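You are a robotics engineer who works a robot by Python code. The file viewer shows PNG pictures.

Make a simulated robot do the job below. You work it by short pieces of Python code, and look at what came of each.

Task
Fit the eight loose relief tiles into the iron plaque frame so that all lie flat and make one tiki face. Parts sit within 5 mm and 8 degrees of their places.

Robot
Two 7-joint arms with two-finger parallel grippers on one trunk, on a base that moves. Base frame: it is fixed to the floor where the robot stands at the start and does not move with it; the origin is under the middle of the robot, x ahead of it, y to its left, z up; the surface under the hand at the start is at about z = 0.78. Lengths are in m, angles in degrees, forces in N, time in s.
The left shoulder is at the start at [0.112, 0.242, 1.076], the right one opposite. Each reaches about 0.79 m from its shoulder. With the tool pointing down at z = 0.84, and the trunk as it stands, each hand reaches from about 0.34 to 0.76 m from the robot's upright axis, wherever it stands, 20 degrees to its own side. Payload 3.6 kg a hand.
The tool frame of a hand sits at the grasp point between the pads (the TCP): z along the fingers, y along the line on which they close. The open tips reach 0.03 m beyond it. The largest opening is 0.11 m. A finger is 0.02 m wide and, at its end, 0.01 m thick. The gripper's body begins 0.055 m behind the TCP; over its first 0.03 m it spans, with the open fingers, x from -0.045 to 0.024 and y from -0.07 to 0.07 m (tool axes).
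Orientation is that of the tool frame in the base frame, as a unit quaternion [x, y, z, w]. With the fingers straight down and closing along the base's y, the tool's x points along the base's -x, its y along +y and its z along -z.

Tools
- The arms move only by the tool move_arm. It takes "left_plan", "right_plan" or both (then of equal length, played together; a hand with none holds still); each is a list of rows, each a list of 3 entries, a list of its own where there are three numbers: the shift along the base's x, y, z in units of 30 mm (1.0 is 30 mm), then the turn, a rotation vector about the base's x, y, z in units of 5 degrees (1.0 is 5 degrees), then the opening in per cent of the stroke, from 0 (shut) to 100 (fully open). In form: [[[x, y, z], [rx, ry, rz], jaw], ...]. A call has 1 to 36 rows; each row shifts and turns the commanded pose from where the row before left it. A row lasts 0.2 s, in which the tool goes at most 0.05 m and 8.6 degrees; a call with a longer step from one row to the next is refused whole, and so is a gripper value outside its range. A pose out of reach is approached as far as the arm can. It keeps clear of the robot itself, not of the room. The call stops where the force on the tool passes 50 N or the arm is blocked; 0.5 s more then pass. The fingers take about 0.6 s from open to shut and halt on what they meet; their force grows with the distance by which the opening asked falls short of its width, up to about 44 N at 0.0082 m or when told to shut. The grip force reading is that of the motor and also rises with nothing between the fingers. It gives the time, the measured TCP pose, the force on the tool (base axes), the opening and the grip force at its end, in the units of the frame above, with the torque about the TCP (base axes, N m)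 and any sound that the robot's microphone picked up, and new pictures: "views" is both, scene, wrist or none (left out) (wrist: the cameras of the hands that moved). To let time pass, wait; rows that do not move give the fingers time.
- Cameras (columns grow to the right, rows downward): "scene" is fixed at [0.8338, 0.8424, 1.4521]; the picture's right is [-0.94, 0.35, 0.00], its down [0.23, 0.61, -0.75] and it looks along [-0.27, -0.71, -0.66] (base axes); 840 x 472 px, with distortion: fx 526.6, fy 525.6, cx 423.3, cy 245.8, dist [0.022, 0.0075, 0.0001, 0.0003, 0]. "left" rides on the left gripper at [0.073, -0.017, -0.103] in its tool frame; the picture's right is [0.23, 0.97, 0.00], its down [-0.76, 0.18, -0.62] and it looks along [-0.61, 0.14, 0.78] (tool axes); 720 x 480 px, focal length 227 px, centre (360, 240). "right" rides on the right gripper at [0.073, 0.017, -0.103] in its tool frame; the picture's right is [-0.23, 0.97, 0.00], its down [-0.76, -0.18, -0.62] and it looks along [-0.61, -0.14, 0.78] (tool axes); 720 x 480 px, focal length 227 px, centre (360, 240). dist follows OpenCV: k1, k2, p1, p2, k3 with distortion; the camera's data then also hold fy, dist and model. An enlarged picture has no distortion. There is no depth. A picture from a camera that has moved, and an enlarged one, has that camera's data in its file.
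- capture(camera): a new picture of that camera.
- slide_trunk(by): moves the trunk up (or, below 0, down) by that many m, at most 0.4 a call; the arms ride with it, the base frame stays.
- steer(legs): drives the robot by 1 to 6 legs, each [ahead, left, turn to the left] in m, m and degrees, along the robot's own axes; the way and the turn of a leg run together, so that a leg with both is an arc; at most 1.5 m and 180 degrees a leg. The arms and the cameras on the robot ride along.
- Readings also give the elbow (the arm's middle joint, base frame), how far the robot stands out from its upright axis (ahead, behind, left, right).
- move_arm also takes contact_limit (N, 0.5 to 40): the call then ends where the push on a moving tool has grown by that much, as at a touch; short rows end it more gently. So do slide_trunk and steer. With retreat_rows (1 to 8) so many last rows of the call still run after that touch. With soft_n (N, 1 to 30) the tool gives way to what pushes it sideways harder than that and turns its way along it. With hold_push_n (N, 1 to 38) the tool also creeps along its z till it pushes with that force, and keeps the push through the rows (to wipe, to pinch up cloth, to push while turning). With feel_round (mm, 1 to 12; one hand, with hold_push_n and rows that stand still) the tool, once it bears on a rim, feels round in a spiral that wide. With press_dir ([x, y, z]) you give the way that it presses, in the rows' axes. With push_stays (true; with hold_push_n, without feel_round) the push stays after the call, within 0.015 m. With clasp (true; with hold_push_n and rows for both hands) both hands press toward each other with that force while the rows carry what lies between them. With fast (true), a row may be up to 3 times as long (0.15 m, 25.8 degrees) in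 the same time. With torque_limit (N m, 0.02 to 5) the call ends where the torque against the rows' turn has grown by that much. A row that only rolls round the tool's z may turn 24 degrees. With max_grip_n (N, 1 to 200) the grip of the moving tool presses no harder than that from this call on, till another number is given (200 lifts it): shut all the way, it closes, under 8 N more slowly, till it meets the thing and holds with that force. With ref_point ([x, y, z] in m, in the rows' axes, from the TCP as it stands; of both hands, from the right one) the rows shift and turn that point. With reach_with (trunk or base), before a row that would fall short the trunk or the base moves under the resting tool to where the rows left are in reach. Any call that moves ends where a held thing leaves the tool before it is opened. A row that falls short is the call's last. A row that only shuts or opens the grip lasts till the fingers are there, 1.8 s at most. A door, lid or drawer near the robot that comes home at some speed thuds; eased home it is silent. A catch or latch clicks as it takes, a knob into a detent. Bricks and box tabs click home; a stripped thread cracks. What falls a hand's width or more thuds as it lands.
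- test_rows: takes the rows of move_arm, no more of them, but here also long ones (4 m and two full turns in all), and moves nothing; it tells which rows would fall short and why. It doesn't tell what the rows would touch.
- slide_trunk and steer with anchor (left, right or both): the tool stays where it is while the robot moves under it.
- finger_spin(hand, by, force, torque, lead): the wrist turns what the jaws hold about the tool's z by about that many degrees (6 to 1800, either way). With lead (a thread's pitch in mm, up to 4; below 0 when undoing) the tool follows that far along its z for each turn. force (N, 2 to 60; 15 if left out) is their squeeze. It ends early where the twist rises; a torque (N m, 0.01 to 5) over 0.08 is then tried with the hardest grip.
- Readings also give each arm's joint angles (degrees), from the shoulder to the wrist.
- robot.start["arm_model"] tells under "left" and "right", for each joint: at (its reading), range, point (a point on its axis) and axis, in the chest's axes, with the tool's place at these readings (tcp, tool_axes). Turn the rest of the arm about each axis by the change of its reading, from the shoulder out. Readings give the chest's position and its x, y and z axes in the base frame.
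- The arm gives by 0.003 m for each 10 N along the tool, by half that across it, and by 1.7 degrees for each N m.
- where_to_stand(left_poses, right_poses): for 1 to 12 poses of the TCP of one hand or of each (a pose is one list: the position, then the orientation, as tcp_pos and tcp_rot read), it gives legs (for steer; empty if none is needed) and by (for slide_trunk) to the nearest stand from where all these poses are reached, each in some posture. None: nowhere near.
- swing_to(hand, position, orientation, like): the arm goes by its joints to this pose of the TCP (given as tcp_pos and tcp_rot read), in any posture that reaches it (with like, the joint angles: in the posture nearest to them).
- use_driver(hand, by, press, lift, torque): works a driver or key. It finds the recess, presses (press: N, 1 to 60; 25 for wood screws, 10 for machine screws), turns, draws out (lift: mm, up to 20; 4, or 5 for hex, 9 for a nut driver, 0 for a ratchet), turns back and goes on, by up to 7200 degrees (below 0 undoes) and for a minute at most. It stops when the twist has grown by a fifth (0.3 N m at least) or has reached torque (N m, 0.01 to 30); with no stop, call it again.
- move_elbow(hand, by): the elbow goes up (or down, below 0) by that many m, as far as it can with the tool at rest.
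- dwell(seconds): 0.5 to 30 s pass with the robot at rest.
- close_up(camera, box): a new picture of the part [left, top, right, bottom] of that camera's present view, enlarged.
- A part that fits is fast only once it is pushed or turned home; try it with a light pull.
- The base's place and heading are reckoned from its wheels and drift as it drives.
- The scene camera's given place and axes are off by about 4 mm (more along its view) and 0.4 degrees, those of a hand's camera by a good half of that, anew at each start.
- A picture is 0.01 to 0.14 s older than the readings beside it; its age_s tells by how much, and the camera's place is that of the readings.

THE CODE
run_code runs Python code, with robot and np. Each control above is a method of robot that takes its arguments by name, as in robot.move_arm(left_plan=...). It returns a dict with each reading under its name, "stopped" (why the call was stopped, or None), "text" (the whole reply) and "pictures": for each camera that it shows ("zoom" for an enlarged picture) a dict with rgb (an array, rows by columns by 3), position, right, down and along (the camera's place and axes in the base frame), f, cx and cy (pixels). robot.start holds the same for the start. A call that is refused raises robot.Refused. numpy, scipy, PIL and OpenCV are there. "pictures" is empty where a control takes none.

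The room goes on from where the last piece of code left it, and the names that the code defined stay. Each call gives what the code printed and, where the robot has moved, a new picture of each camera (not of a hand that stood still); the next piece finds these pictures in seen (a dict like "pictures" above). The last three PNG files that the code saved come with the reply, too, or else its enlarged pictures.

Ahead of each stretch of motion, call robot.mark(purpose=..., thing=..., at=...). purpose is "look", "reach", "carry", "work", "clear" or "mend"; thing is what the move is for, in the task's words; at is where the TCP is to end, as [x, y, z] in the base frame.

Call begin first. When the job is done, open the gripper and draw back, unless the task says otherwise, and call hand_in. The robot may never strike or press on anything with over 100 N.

Request:
begin()

```text
The code runs in /workdir/runs/start0.
clock: 0.0
left_tcp_pos: [0.3981, 0.3467, 1.0759]
left_tcp_rot: [0.0, 1.0, 0.0, 0.0]
left_ft_force: [0.2, 0.5, -0.1]
left_wrist_torque: [0.01, 0.0, 0.02]
left_grip_width: 0.1097
left_grip_force: 0.2
left_joint angles: [15.8, 131.6, 13.5, 118.3, 162.8, -97.8, 59.7]
left_elbow: [0.136, 0.4688, 1.2876]
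right_tcp_pos: [0.4673, -0.0303, 1.046]
right_tcp_rot: [0.0, 1.0, 0.0, 0.0]
right_ft_force: [-0.8, -0.4, 0.2]
right_wrist_torque: [0.03, 0.0, 0.0]
right_grip_width: 0.1099
right_grip_force: 0.0
right_joint angles: [134.6, 17.1, -96.6, 96.8, -96.5, 108.6, -136.9]
right_elbow: [0.3796, -0.3071, 1.224]
trunk travel left (down, up): [-0.194, 0.569]
robot x, y, heading: [0.0011, -0.0002, -0.1]
stands out: [0.526, 0.27, 0.549, 0.364]
chest position: [0.094, 0.0006, 1.0797]
chest axes: [[0.966, 0.0, -0.2586], [0.0, 1.0, -0.0001], [0.2586, 0.0001, 0.966]]
at 0 s; pictures: scene, right, left
```

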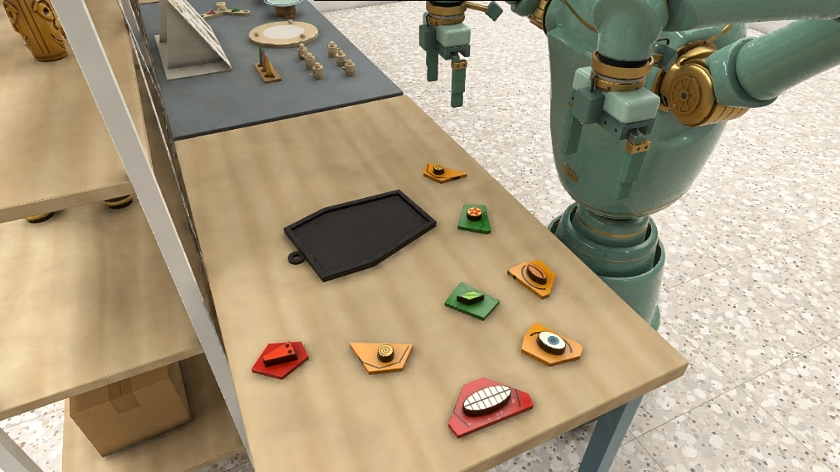

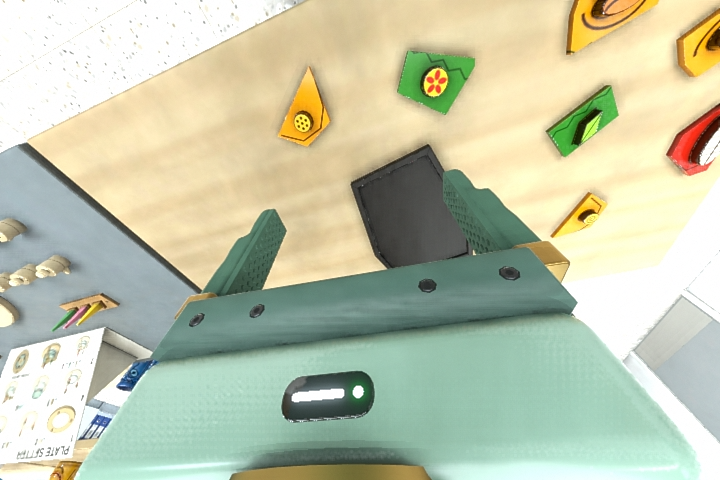

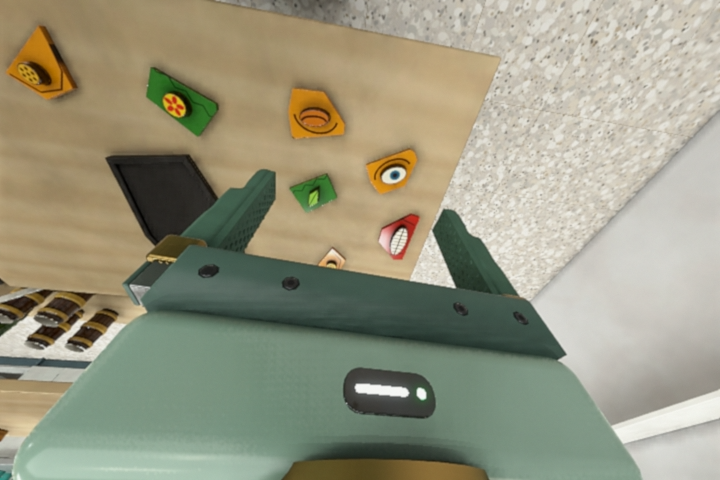

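```python
import os
print(os.getcwd())
print(robot.start.keys())
for k,v in robot.start['pictures'].items():
    print(k,{kk:(vv if kk!='rgb' else vv.shape) for kk,vv in v.items()})
print(robot.start['arm_model'])
r=robot.close_up(camera='scene',box=[270,170,450,300])
print(r['text'])
print({kk:(vv if kk!='rgb' else vv.shape) for kk,vv in r['pictures']['zoom'].items()})
```

```text
/workdir/runs/start0
dict_keys(['stopped', 'text', 'clock', 'left_tcp_pos', 'left_tcp_rot', 'left_ft_force', 'left_wrist_torque', 'left_grip_width', 'left_grip_force', 'left_joint angles', 'left_elbow', 'right_tcp_pos', 'right_tcp_rot', 'right_ft_force', 'right_wrist_torque', 'right_grip_width', 'right_grip_force', 'right_joint angles', 'right_elbow', 'trunk travel left (down, up)', 'robot x, y, heading', 'stands out', 'chest position', 'chest axes', 'pictures', 'arm_model'])
scene {'position': array([0.8338, 0.8424, 1.4521]), 'right': array([-0.9352,  0.3541,  0.    ]), 'down': array([ 0.2327,  0.6144, -0.7539]), 'along': array([-0.267 , -0.7051, -0.657 ]), 'f': 526.6, 'cx': 423.3, 'cy': 245.8, 'fy': 525.6, 'dist': array([0.022 , 0.0075, 0.0001, 0.0003, 0.    ]), 'model': 'radial', 'age_s': 0.111, 'rgb': (472, 840, 3)}
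right {'position': array([ 0.3917, -0.0118,  1.1484]), 'right': array([ 0.2266,  0.9739, -0.0019]), 'down': array([ 0.7622, -0.1762,  0.6229]), 'along': array([ 0.6063, -0.1426, -0.7823]), 'f': 226.9, 'cx': 360.0, 'cy': 240.0, 'age_s': 0.045, 'rgb': (480, 720, 3)}
left {'position': array([0.3247, 0.3293, 1.1779]), 'right': array([-2.273e-01,  9.738e-01,  4.000e-04]), 'down': array([0.7611, 0.1774, 0.624 ]), 'along': array([ 0.6075,  0.1422, -0.7815]), 'f': 226.9, 'cx': 360.0, 'cy': 240.0, 'age_s': 0.025, 'rgb': (480, 720, 3)}
{'left': {'at': [15.81, 131.57, 13.54, 118.33, 162.77, -97.81, 59.71], 'range': [[-66.0, 170.0], [-23.0, 147.0], [-147.0, 147.0], [2.0, 144.0], [-164.0, 164.0], [-164.0, 164.0], [-172.0, 172.0]], 'point': [[0.0193, 0.1735, 0.0002], [0.0193, 0.2416, 0.0002], [0.0023, 0.3116, 0.0599], [-0.0114, 0.4704, 0.212], [0.0762, 0.4421, 0.2417], [0.246, 0.3458, 0.2572], [0.2603, 0.3459, 0.2041]], 'axis': [[0.0, -1.0, -0.0001], [0.962, 0.0, 0.2731], [0.1812, -0.748, -0.6385], [0.4238, 0.6452, -0.6356], [-0.8671, 0.4917, -0.0791], [-0.8514, -0.4377, 0.2892], [-0.2593, -0.0004, 0.9658]], 'slides': [False, False, False, False, False, False, False], 'tcp': [0.2953, 0.3459, 0.0737], 'tool_axes': [[-0.9658, -0.001, -0.2593], [-0.001, 1.0, 0.0001], [0.2593, 0.0004, -0.9658]]}, 'right': {'at': [134.6, 17.05, -96.59, 96.8, -96.45, 108.56, -136.93], 'range': [[-66.0, 170.0], [-23.0, 147.0], [-147.0, 147.0], [2.0, 144.0], [-164.0, 164.0], [-164.0, 164.0], [-172.0, 172.0]], 'point': [[0.0193, -0.1738, 0.0001], [0.0193, -0.2419, 0.0001], [0.083, -0.2693, 0.063], [0.24, -0.3057, 0.2132], [0.2796, -0.2208, 0.2371], [0.3198, -0.0293, 0.2454], [0.334, -0.0293, 0.1923]], 'axis': [[0.0, -1.0, -0.0001], [0.7025, 0.0001, -0.7116], [0.6804, -0.2933, 0.6716], [-0.674, 0.1095, 0.7306],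 [0.2052, 0.9778, 0.0427], [-0.4424, 0.6322, -0.6361], [0.2582, -0.0002, -0.9661]], 'slides': [False, False, False, False, False, False, False], 'tcp': [0.3688, -0.0293, 0.0619], 'tool_axes': [[-0.9661, -0.0004, -0.2582], [-0.0003, 1.0, -0.0003], [0.2582, -0.0002, -0.9661]]}}
3.65 times; it has an f, cx and cy of its own
{'position': array([0.8338, 0.8424, 1.4521]), 'right': array([-0.9352,  0.3541,  0.    ]), 'down': array([ 0.2327,  0.6144, -0.7539]), 'along': array([-0.267 , -0.7051, -0.657 ]), 'f': 1919.6, 'cx': 650.1, 'cy': 276.7, 'age_s': 0.111, 'rgb': (475, 840, 3)}
at 0 s; pictures: 002_zoom.png
```

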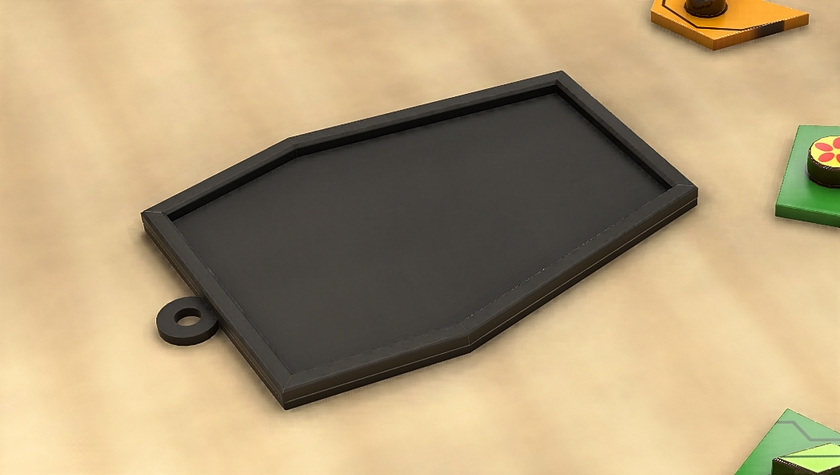

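```python
from PIL import Image
import cv2, pickle
Z={}
cent={'A':(443,172),'B':(475,218),'C':(533,277),'D':(472,301),'E':(551,344),'F':(381,356),'G':(280,359),'H':(489,405)}
for k,(u,v) in cent.items():
    r=robot.close_up(camera='scene',box=[u-70,v-39,u+70,v+40])
    Z[k]=r['pictures']['zoom']
    print(k,r['text'],Z[k]['f'],Z[k]['rgb'].shape)
def sheet(ims,cols,fn):
    h=max(i.shape[0] for i in ims);w=max(i.shape[1] for i in ims)
    rows=(len(ims)+cols-1)//cols
    S=np.zeros((h*rows,w*cols,3),np.uint8)
    for n,i in enumerate(ims):
        S[(n//cols)*h:(n//cols)*h+i.shape[0],(n%cols)*w:(n%cols)*w+i.shape[1]]=i
    Image.fromarray(S).save(fn)
sheet([Z[k]['rgb'] for k in 'ABCD'],2,'s1.png')
sheet([Z[k]['rgb'] for k in 'EFGH'],2,'s2.png')
```

```text
A 6.00 times; it has an f, cx and cy of its own 3160.4 (475, 840, 3)
B 6.00 times; it has an f, cx and cy of its own 3157.1 (475, 840, 3)
C 6.00 times; it has an f, cx and cy of its own 3160.4 (475, 840, 3)
D 6.00 times; it has an f, cx and cy of its own 3160.4 (475, 840, 3)
E 6.00 times; it has an f, cx and cy of its own 3157.1 (475, 840, 3)
F 6.01 times; it has an f, cx and cy of its own 3163.0 (475, 840, 3)
G 6.00 times; it has an f, cx and cy of its own 3160.4 (475, 840, 3)
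H 6.02 times; it has an f, cx and cy of its own 3168.7 (475, 840, 3)
at 0 s; pictures: s1.png, s2.png
```

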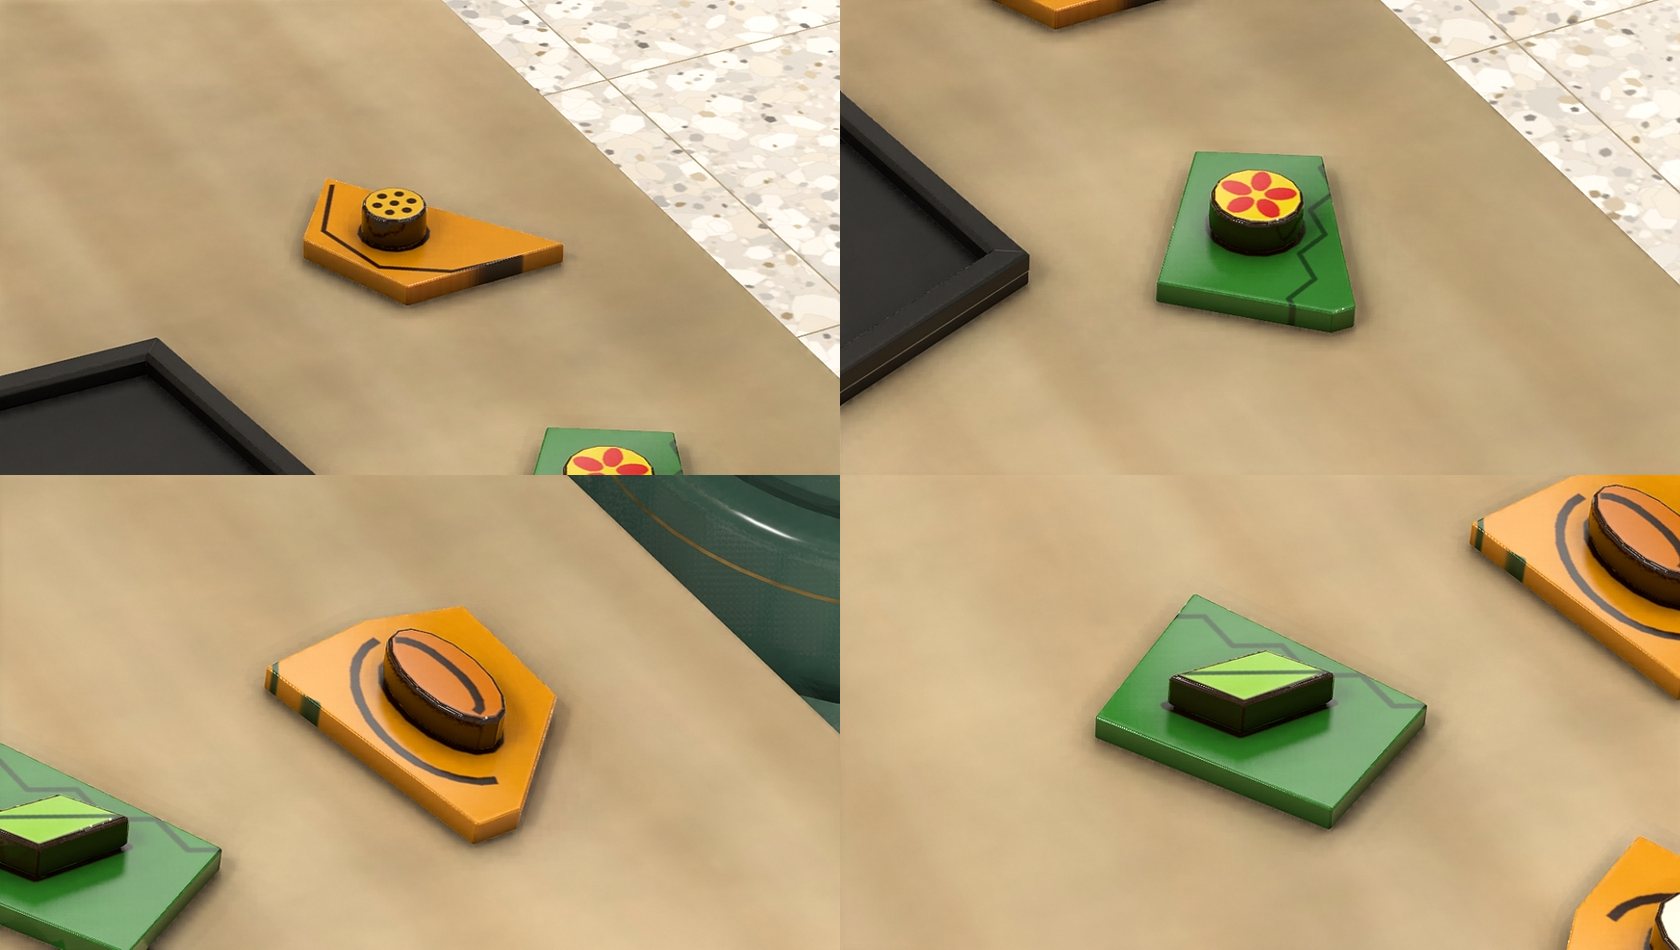

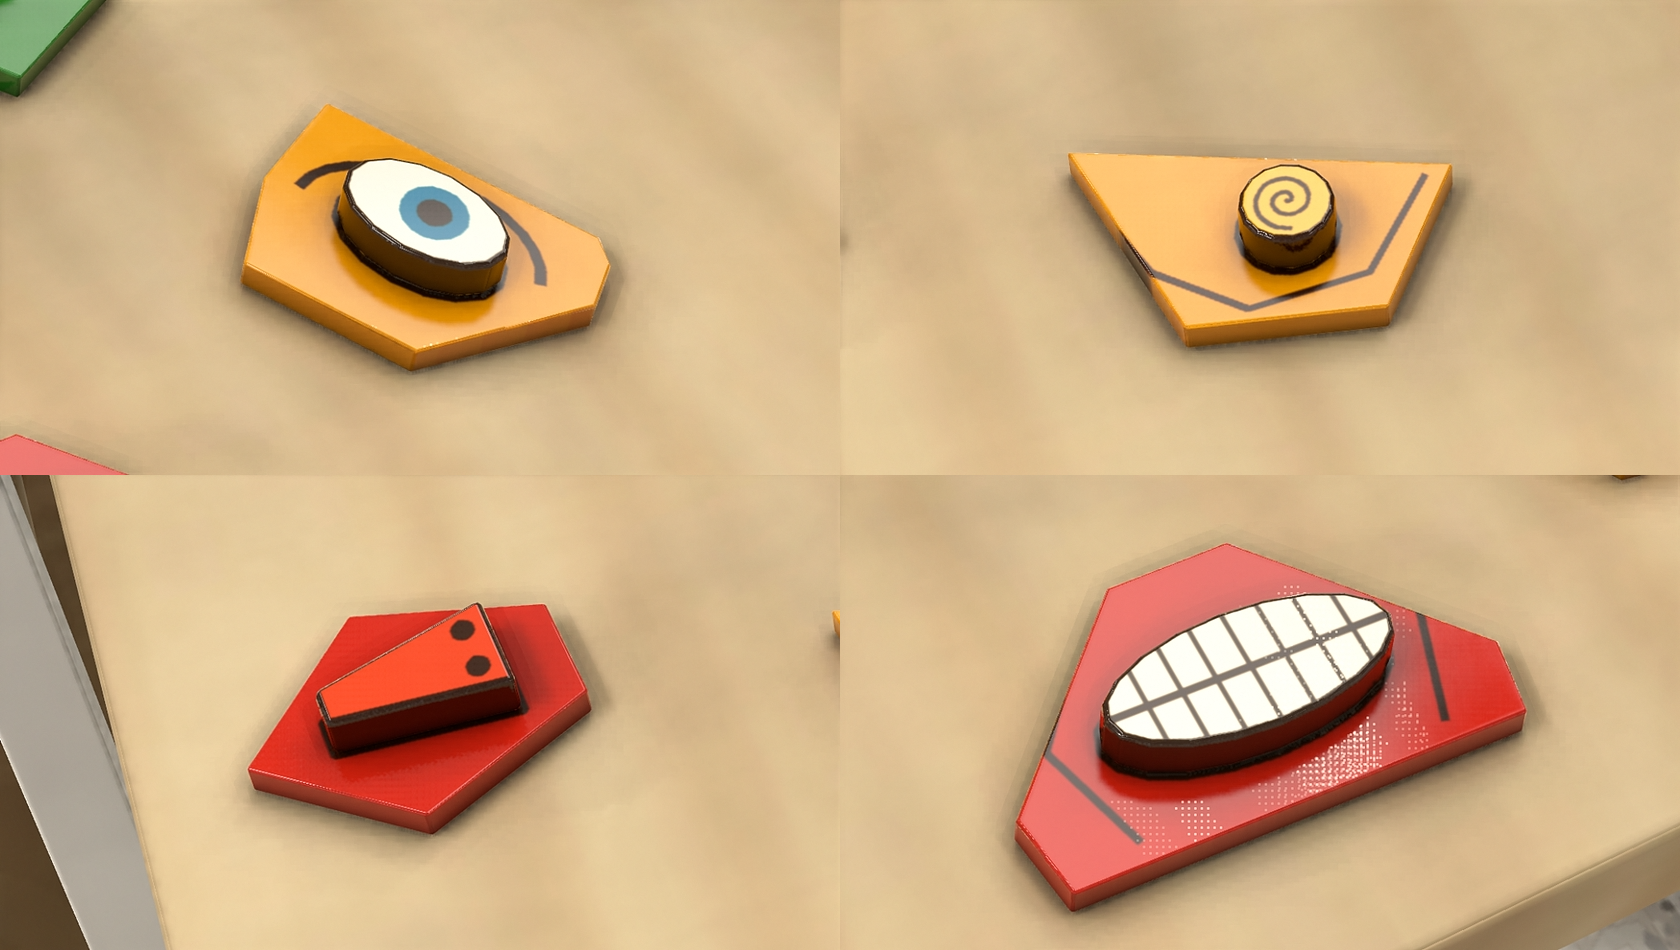

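```python
ZL={};ZR={}
cl={'A':(60,62),'B':(182,100),'C':(316,113),'D':(313,191),'E':(392,172),'H':(399,237),'FR':(160,195)}
cr={'A':(304,108),'B':(436,82),'D':(584,120),'F':(580,214),'FR':(410,205),'C':(612,40)}
for k,(u,v) in cl.items():
    h=48 if k!='FR' else 56
    r=robot.close_up(camera='left',box=[max(0,u-1.5*h),v-h,max(0,u-1.5*h)+3*h,v+h]); ZL[k]=r['pictures']['zoom']
for k,(u,v) in cr.items():
    h=48 if k!='FR' else 68
    v=max(v,h)
    r=robot.close_up(camera='right',box=[u-1.5*h,v-h,u+1.5*h,v+h]); ZR[k]=r['pictures']['zoom']
print(ZL['A']['rgb'].shape,ZL['A']['f'])
sheet([ZL[k]['rgb'] for k in 'ABCD'],2,'s1.png')
sheet([ZL[k]['rgb'] for k in ['E','H','FR']]+[ZR['FR']['rgb']],2,'s2.png')
sheet([ZR[k]['rgb'] for k in 'ABDF'],2,'s3.png')
```

```text
(480, 720, 3) 1134.3
at 0 s; pictures: s1.png, s2.png, s3.png
```

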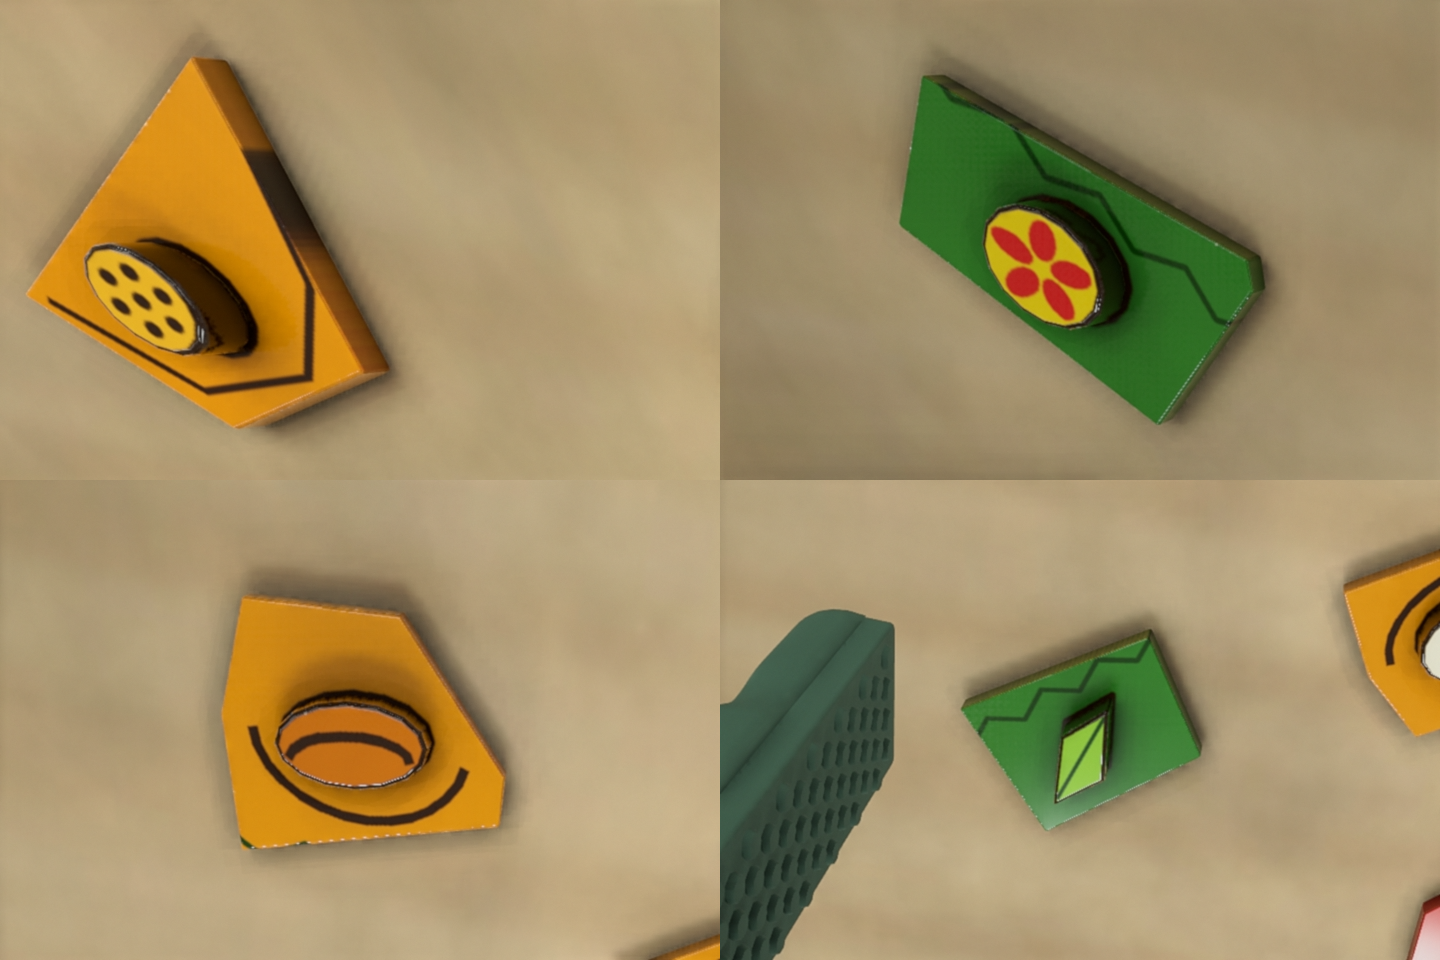

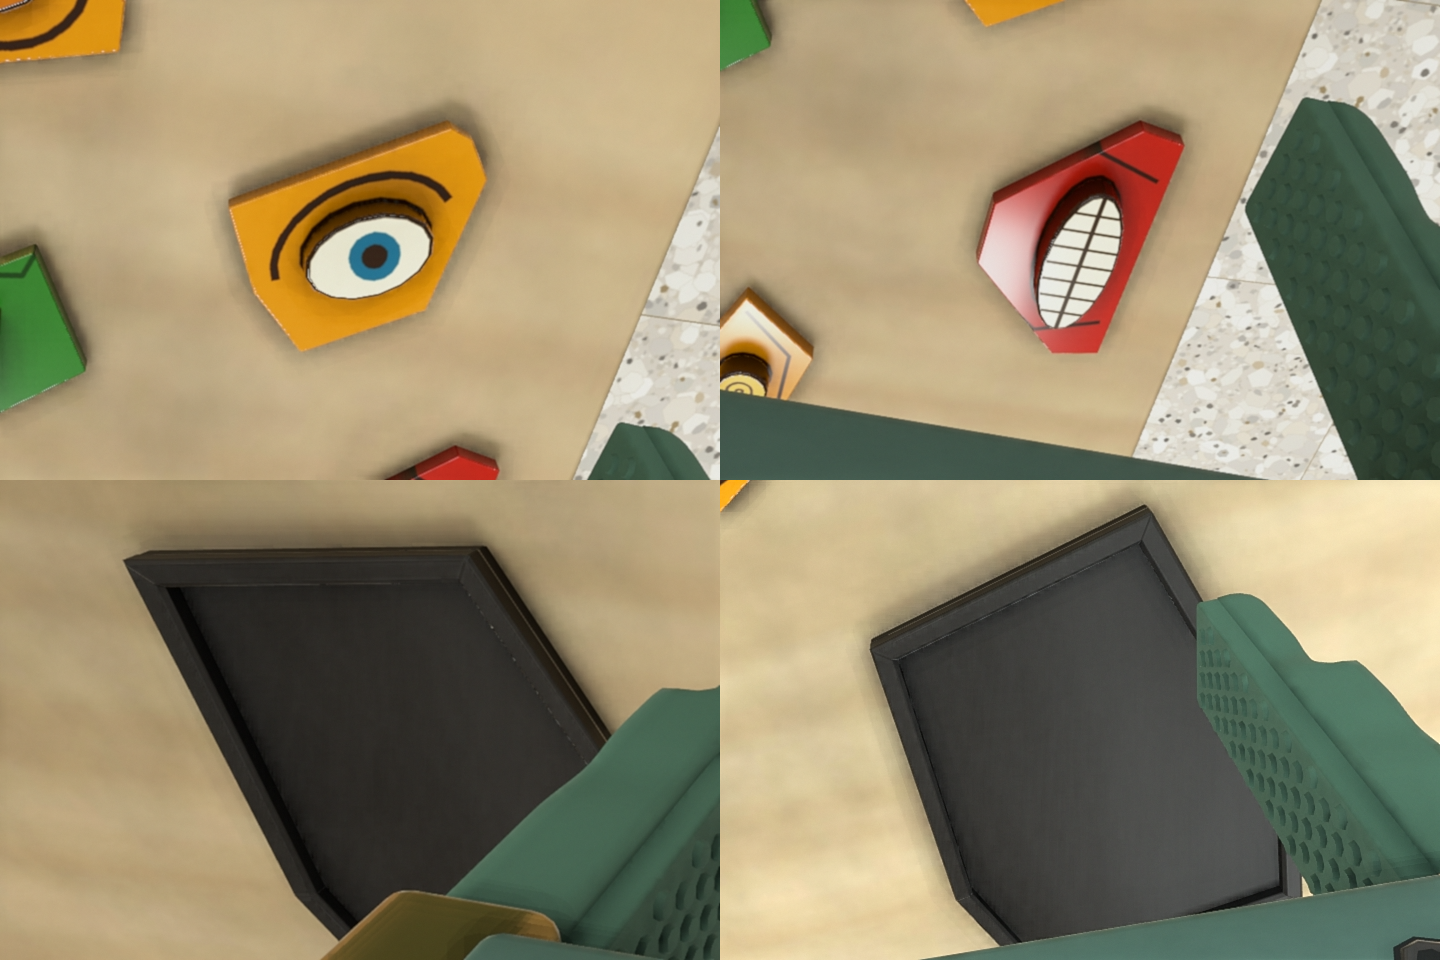

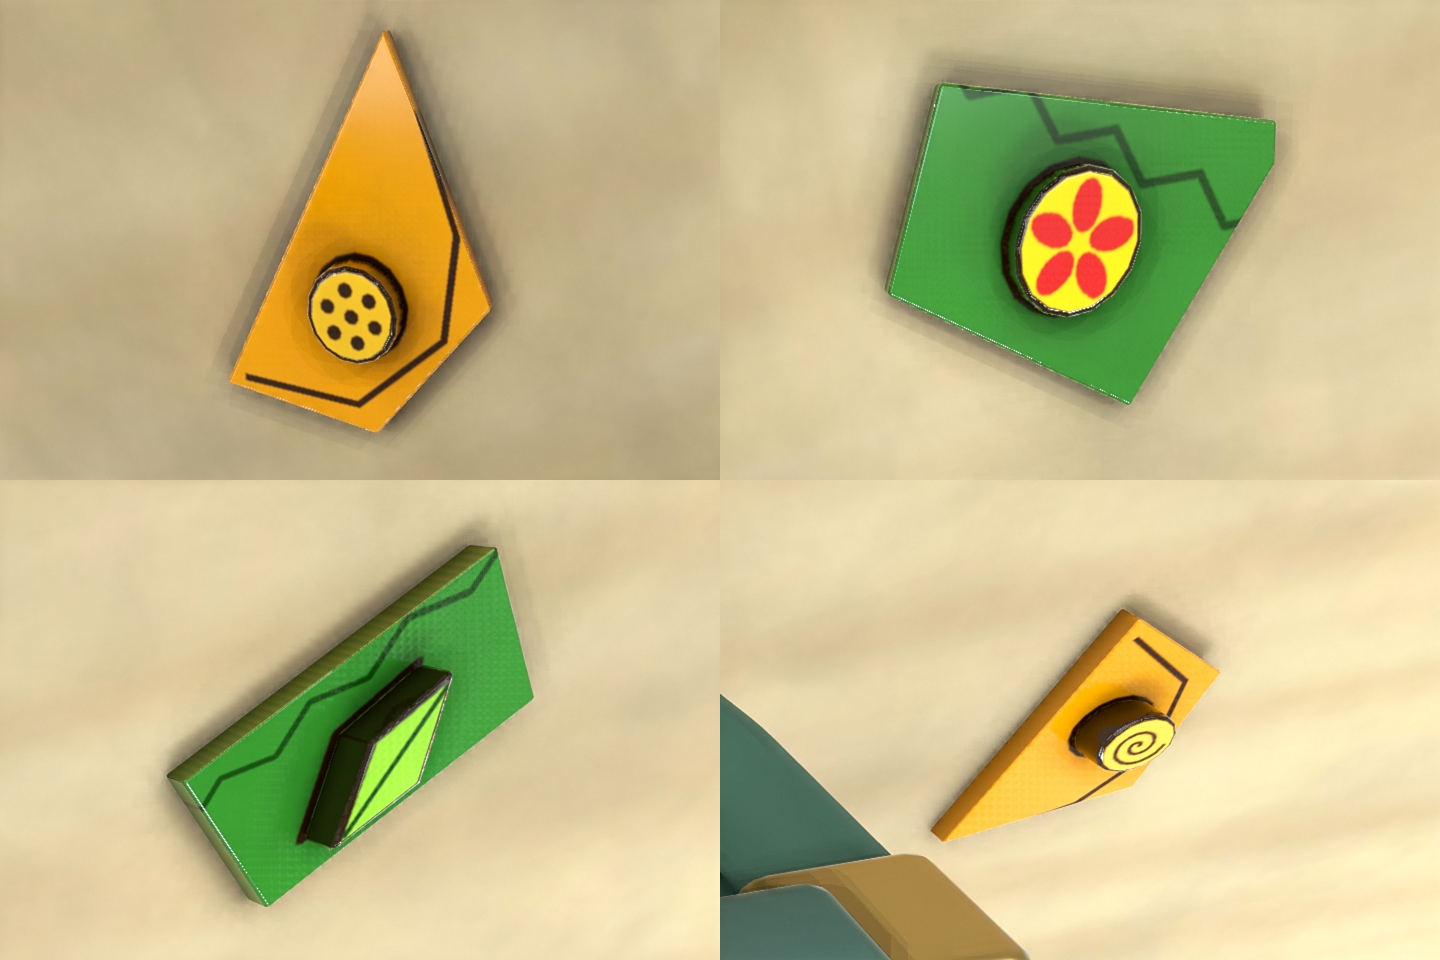

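```python
from scipy.optimize import least_squares
from scipy.spatial.transform import Rotation as Rot
def camR(p): return np.array([p['right'],p['down'],p['along']])
def corr(p,c=None):
    R=camR(p); U,_,Vt=np.linalg.svd(R); R=U@Vt; t=np.array(p['position'],float)
    if c is not None:
        t=t+R.T@c[:3]; R=Rot.from_rotvec(c[3:6]).as_matrix()@R
    return R,t
def proj(p,X,c=None):
    R,t=corr(p,c); Y=(np.atleast_2d(X)-t)@R.T
    return np.c_[p['f']*Y[:,0]/Y[:,2]+p['cx'],p['f']*Y[:,1]/Y[:,2]+p['cy']]
def back(p,uv,z,c=None):
    R,t=corr(p,c); uv=np.atleast_2d(uv).astype(float)
    d=np.c_[(uv[:,0]-p['cx'])/p['f'],(uv[:,1]-p['cy'])/p['f'],np.ones(len(uv))]@R
    return t+d*((z-t[2])/d[:,2])[:,None]
def off(l,o): return {i:(np.array(p,float)-o) for i,p in (l.items() if isinstance(l,dict) else enumerate(l))}
obsS={'A':off([(328,179),(563,244),(407,287),(304,240)],(0,0)),
'B':off([(1196,152),(1323,156),(1354,306),(1337,315),(1157,282)],(840,0)),
'C':off([(462,606),(556,697),(519,810),(474,825),(265,669),(270,663),(369,617)],(0,475)),
'D':off([(1195,594),(1427,705),(1331,809),(1096,717)],(840,475)),
'E':off([(329,104),(600,238),(610,264),(593,305),(413,350),(243,263),(263,180)],(0,0)),
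'F':off([(1069,153),(1452,165),(1390,306),(1185,326)],(840,0)),
'G':off([(350,617),(546,604),(587,688),(431,812),(248,768)],(0,475)),
'H':off([(1227,543),(1497,641),(1525,711),(1072,891),(1016,823),(1108,589)],(840,475))}
obsL={'A':off({1:(192,58),2:(360,372),3:(236,428),0:(27,294)},(0,0)),
'B':off({1:(922,78),2:(1246,262),3:(1254,290),4:(1158,423),0:(900,224)},(720,0)),
'C':off([(243,599),(400,616),(504,777),(499,826),(250,849),(241,842),(222,716)],(0,480)),
'D':off([(961,708),(1149,637),(1201,755),(1045,830)],(720,480)),
'E':off([(229,207),(450,127),(472,140),(486,180),(427,310),(301,351),(254,292)],(0,0)),
'H':off([(993,194),(1141,128),(1184,143),(1098,352),(1052,352),(977,259)],(720,0))}
obsR={'A':off({1:(385,31),2:(490,309),3:(377,432),0:(230,381)},(0,0)),
'B':off({1:(941,86),2:(1275,123),3:(1274,163),4:(1130,404),0:(891,292)},(720,0)),
'D':off([(185,782),(496,548),(533,697),(268,906)],(0,480)),
'F':off([(945,841),(1136,616),(1219,672),(1133,784)],(720,480))}
keys=[(k,i) for k in obsS for i in obsS[k]]
X0=np.array([back(Z[k],obsS[k][i],0.788)[0,:2] for k,i in keys])
def res(x,pr=True):
    cs,cl_,cr_=x[0:6],x[6:12],x[12:18]; z=x[18]; P=x[19:].reshape(-1,2)
    r=[]
    for n,(k,i) in enumerate(keys):
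        X=np.r_[P[n],z]
        for ob,ZZ,c in((obsS,Z,cs),(obsL,ZL,cl_),(obsR,ZR,cr_)):
            if k in ob and i in ob[k]: r+=list((proj(ZZ[k],X,c)[0]-ob[k][i])/1.5)
    if pr:
        r+=list(cs/np.r_[.003,.003,.005,[np.radians(.3)]*3])
        for c in(cl_,cr_): r+=list(c/np.r_[.0018,.0018,.003,[np.radians(.18)]*3])
    return np.array(r)
s=least_squares(res,np.r_[np.zeros(18),0.788,X0.ravel()],x_scale=0.001)
x=s.x; np.set_printoptions(precision=4,suppress=True,linewidth=150)
print('rms',np.sqrt(np.mean(res(x,False)**2))*1.5, np.abs(res(x,False)).max()*1.5)
for c in (x[:6],x[6:12],x[12:18]): print(c[:3]*1000,np.degrees(c[3:]))
print('z',x[18]); cov=np.linalg.inv(s.jac.T@s.jac); print(np.sqrt(np.diag(cov))[:24])
CS,CL,CR=x[:6].copy(),x[6:12].copy(),x[12:18].copy(); ZT=x[18]
P=x[19:].reshape(-1,2); T={k:np.array([P[n] for n,(kk,i) in enumerate(keys) if kk==k]) for k in obsS}
for k in T:
    e=np.roll(T[k],-1,0)-T[k]
    print(k,T[k].mean(0),'len',np.linalg.norm(e,axis=1)*1000,'dir',np.degrees(np.arctan2(e[:,1],e[:,0])).round(1))
```

```text
rms 1.064845599608903 4.891346482117854
[0.5841 5.4049 3.7432] [-0.411   0.1984 -0.0679]
[-0.9919  0.0463 -3.347 ] [-0.0533  0.0005  0.0783]
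[ 0.2725  0.7354 -1.2713] [-0.038  -0.0277 -0.2684]
z 0.7879416123730293
[0.0022 0.0021 0.0037 0.0012 0.0019 0.002  0.0014 0.0014 0.0018 0.0021 0.0018 0.0017 0.0016 0.0014 0.0019 0.0022 0.0019 0.0018 0.0024 0.0017 0.0023
 0.0017 0.002  0.0017]
A [ 0.4396 -0.1022] len [100.939   66.8647  50.2354  44.4172] dir [ 131.7    5.   -60.7 -122.8]
B [0.4338 0.0862] len [43.443  84.3007  7.8596 59.7176 75.3857] dir [ 155.9   71.8    5.9  -37.2 -124. ]
C [0.4113 0.2709] len [45.3771 51.2393 14.9068 82.6965  3.2206 37.1669 31.2905] dir [  97.8   46.8    3.2  -71.8 -133.  -169.1  171.2]
D [0.5382 0.2896] len [77.9625 49.6374 72.5721 58.1664] dir [ 124.1   31.4  -49.2 -142.4]
E [0.4599 0.4225] len [78.5933  8.7629 15.0871 50.586  48.2781 29.6732 33.8646] dir [ 123.3   74.3   40.1   -4.2  -56.2 -129.  -150.1]
F [0.7151 0.3485] len [100.6491  47.7047  50.755   64.9543] dir [157.6  50.7 -13.3 -78. ]
G [0.8604 0.2942] len [50.9987 31.4426 49.939  50.5253 50.1833] dir [ 164.1   98.6   28.8  -35.9 -128. ]
H [0.6028 0.4779] len [ 68.096   19.5878 118.2594  20.876   67.562   33.5314] dir [ 134.5   80.8    2.2  -75.4 -132.2 -176.2]
at 0 s; pictures: none, as the robot has not moved
```

```python
ZF=robot.close_up(camera='scene',box=[270,170,450,300])['pictures']['zoom']
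def ortho(p,c,cx,cy,z,half=0.08,s=3000):
    n=int(2*half*s)
    j,i=np.meshgrid(np.arange(n),np.arange(n))
    X=cx+half-(i+.5)/s; Y=cy+half-(j+.5)/s
    uv=proj(p,np.c_[X.ravel(),Y.ravel(),np.full(n*n,z)],c).astype(np.float32)
    return cv2.remap(p['rgb'],uv[:,0].reshape(n,n),uv[:,1].reshape(n,n),cv2.INTER_LINEAR)
ims=[]
for k in T:
    m=T[k].mean(0); im=ortho(Z[k],CS,m[0],m[1],ZT,0.07,3000).copy()
    for i,p in enumerate(T[k]):
        q=(int((m[1]+.07-p[1])*3000),int((m[0]+.07-p[0])*3000))
        cv2.circle(im,q,2,(0,0,255),-1); cv2.putText(im,k+str(i),q,0,0.5,(0,0,0),1)
    ims.append(im)
sheet(ims,4,'s1.png')
fo=np.array([(562,71),(697,187),(468,343),(285,393),(141,213),(294,138)])
fi=np.array([(556,85),(678,186),(463,332),(289,376),(167,215),(298,149)])
for z in (0.788,0.791):
  for q in (fo,fi):
    F=back(ZF,q,z,CS)[:,:2]; e=np.roll(F,-1,0)-F
    print(z,F.tolist(),'\n len',np.linalg.norm(e,axis=1)*1000,'dir',np.degrees(np.arctan2(e[:,1],e[:,0])).round(1))
m=F.mean(0)
im=ortho(ZF,CS,m[0],m[1],0.79,0.15,3000)
Image.fromarray((255*(im/255.)**0.55).astype(np.uint8)).save('s2.png')
```

```text
0.788 [[0.5482829387142469, -0.07030635195654122], [0.5143232647331177, 0.0637090164276044], [0.6698471420653592, 0.14144110697515644], [0.7642950816604709, 0.1443012676896107], [0.8073401188190932, -0.02326203796236448], [0.7137820725713574, -0.061236161805581335]] 
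 len [138.2511 173.8676  94.4912 173.0039 100.971  165.7475] dir [ 104.2   26.6    1.7  -75.6 -157.9 -176.9]
0.788 [[0.5562926364461735, -0.05772660869229185], [0.5238650225484951, 0.05910518849114321], [0.6698714673649633, 0.132594224190676], [0.7598077639294576, 0.13306625998976518], [0.7943216442964671, -0.016432140455906352], [0.7139696724153684, -0.05005334334520273]] 
 len [121.2486 163.458   89.9375 153.4307  87.1024 157.8636] dir [ 105.5   26.7    0.3  -77.  -157.3 -177.2]
0.791 [[0.5495842331158649, -0.0661382770004535], [0.5157794926706256, 0.06726567577060716], [0.670593826553075, 0.1446431307687327], [0.7646108682176849, 0.14749024262962762], [0.8074595218711769, -0.01930859233147819], [0.7143283136114666, -0.05710946759514102]] 
 len [137.6204 173.0744  94.0601 172.2146 100.5103 164.9913] dir [ 104.2   26.6    1.7  -75.6 -157.9 -176.9]
0.791 [[0.5575573883653251, -0.05361592604525878], [0.5252777183167082, 0.06268285178551547], [0.670618040873855, 0.135836609939204], [0.7601440228858799, 0.13630649217888446], [0.7945004412723794, -0.012509854728705472], [0.7145150575724918, -0.04597766828194971]] 
 len [120.6954 162.7123  89.5272 152.7307  86.705  157.1434] dir [ 105.5   26.7    0.3  -77.  -157.3 -177.2]
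at 0 s; pictures: s1.png, s2.png
```

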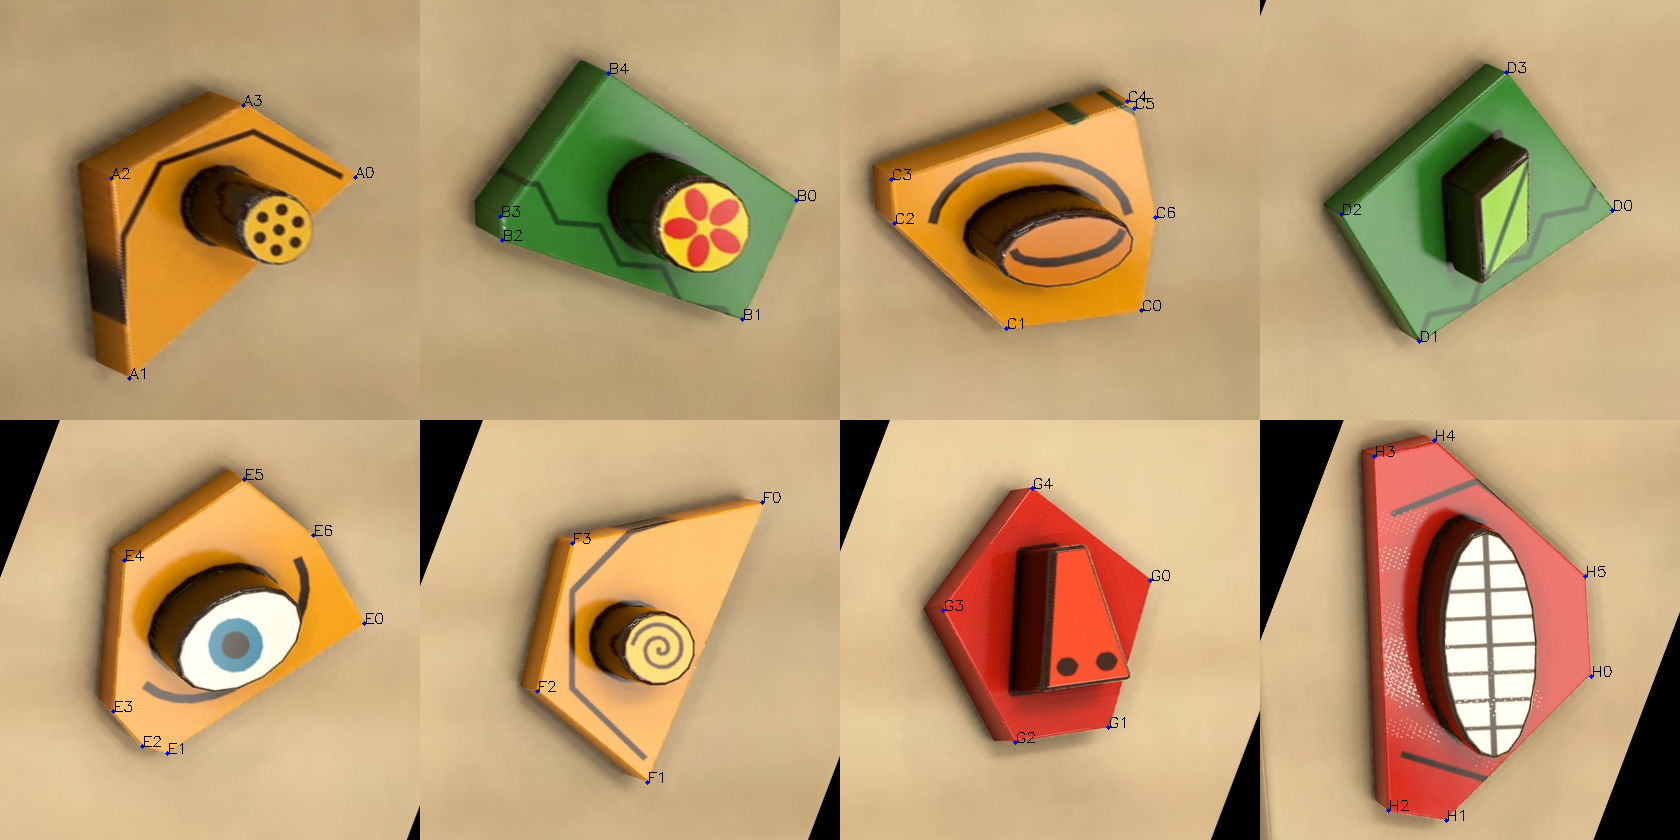

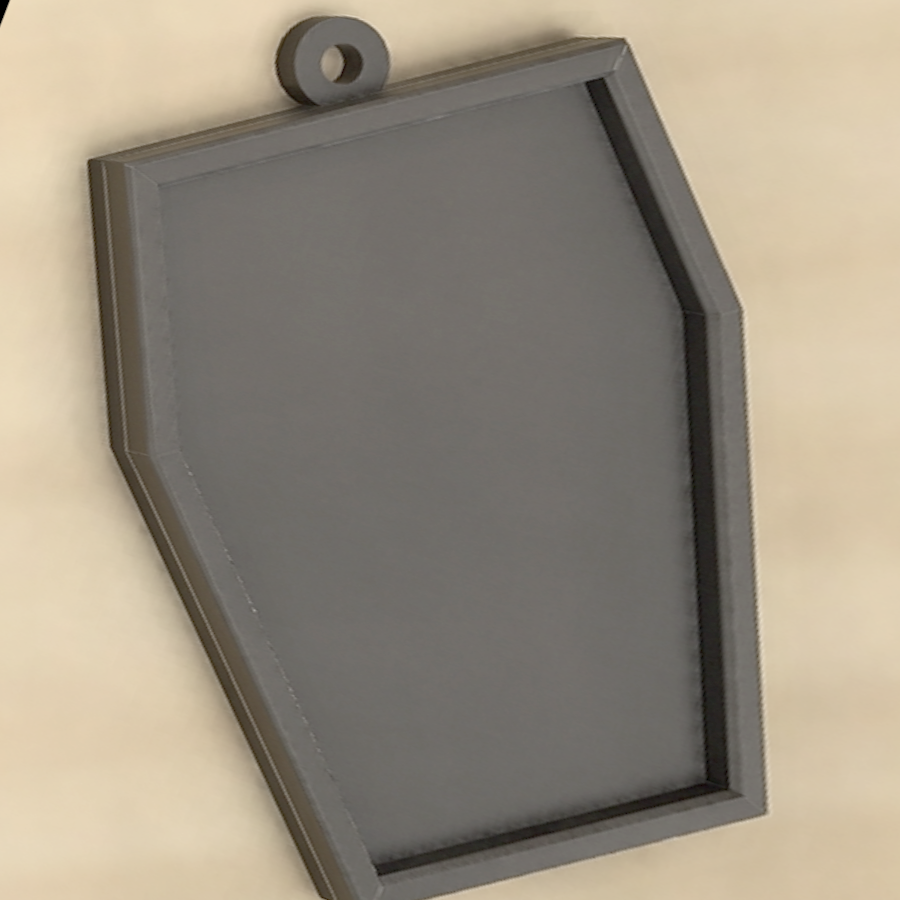

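```python
ZFs=[]
for box in ([275,195,415,274],[310,180,450,259],[280,215,420,294]):
    ZFs.append(robot.close_up(camera='scene',box=box)['pictures']['zoom'])
def gam(im,g=0.5): return (255*(im/255.)**g).astype(np.uint8)
for n,p in enumerate(ZFs):
    Image.fromarray(cv2.resize(np.clip(p['rgb'].astype(float)*2.2,0,255).astype(np.uint8),None,fx=2,fy=2,interpolation=cv2.INTER_CUBIC)).save(f's{n+1}.png')
```

```text
at 0 s; pictures: s1.png, s2.png, s3.png
```

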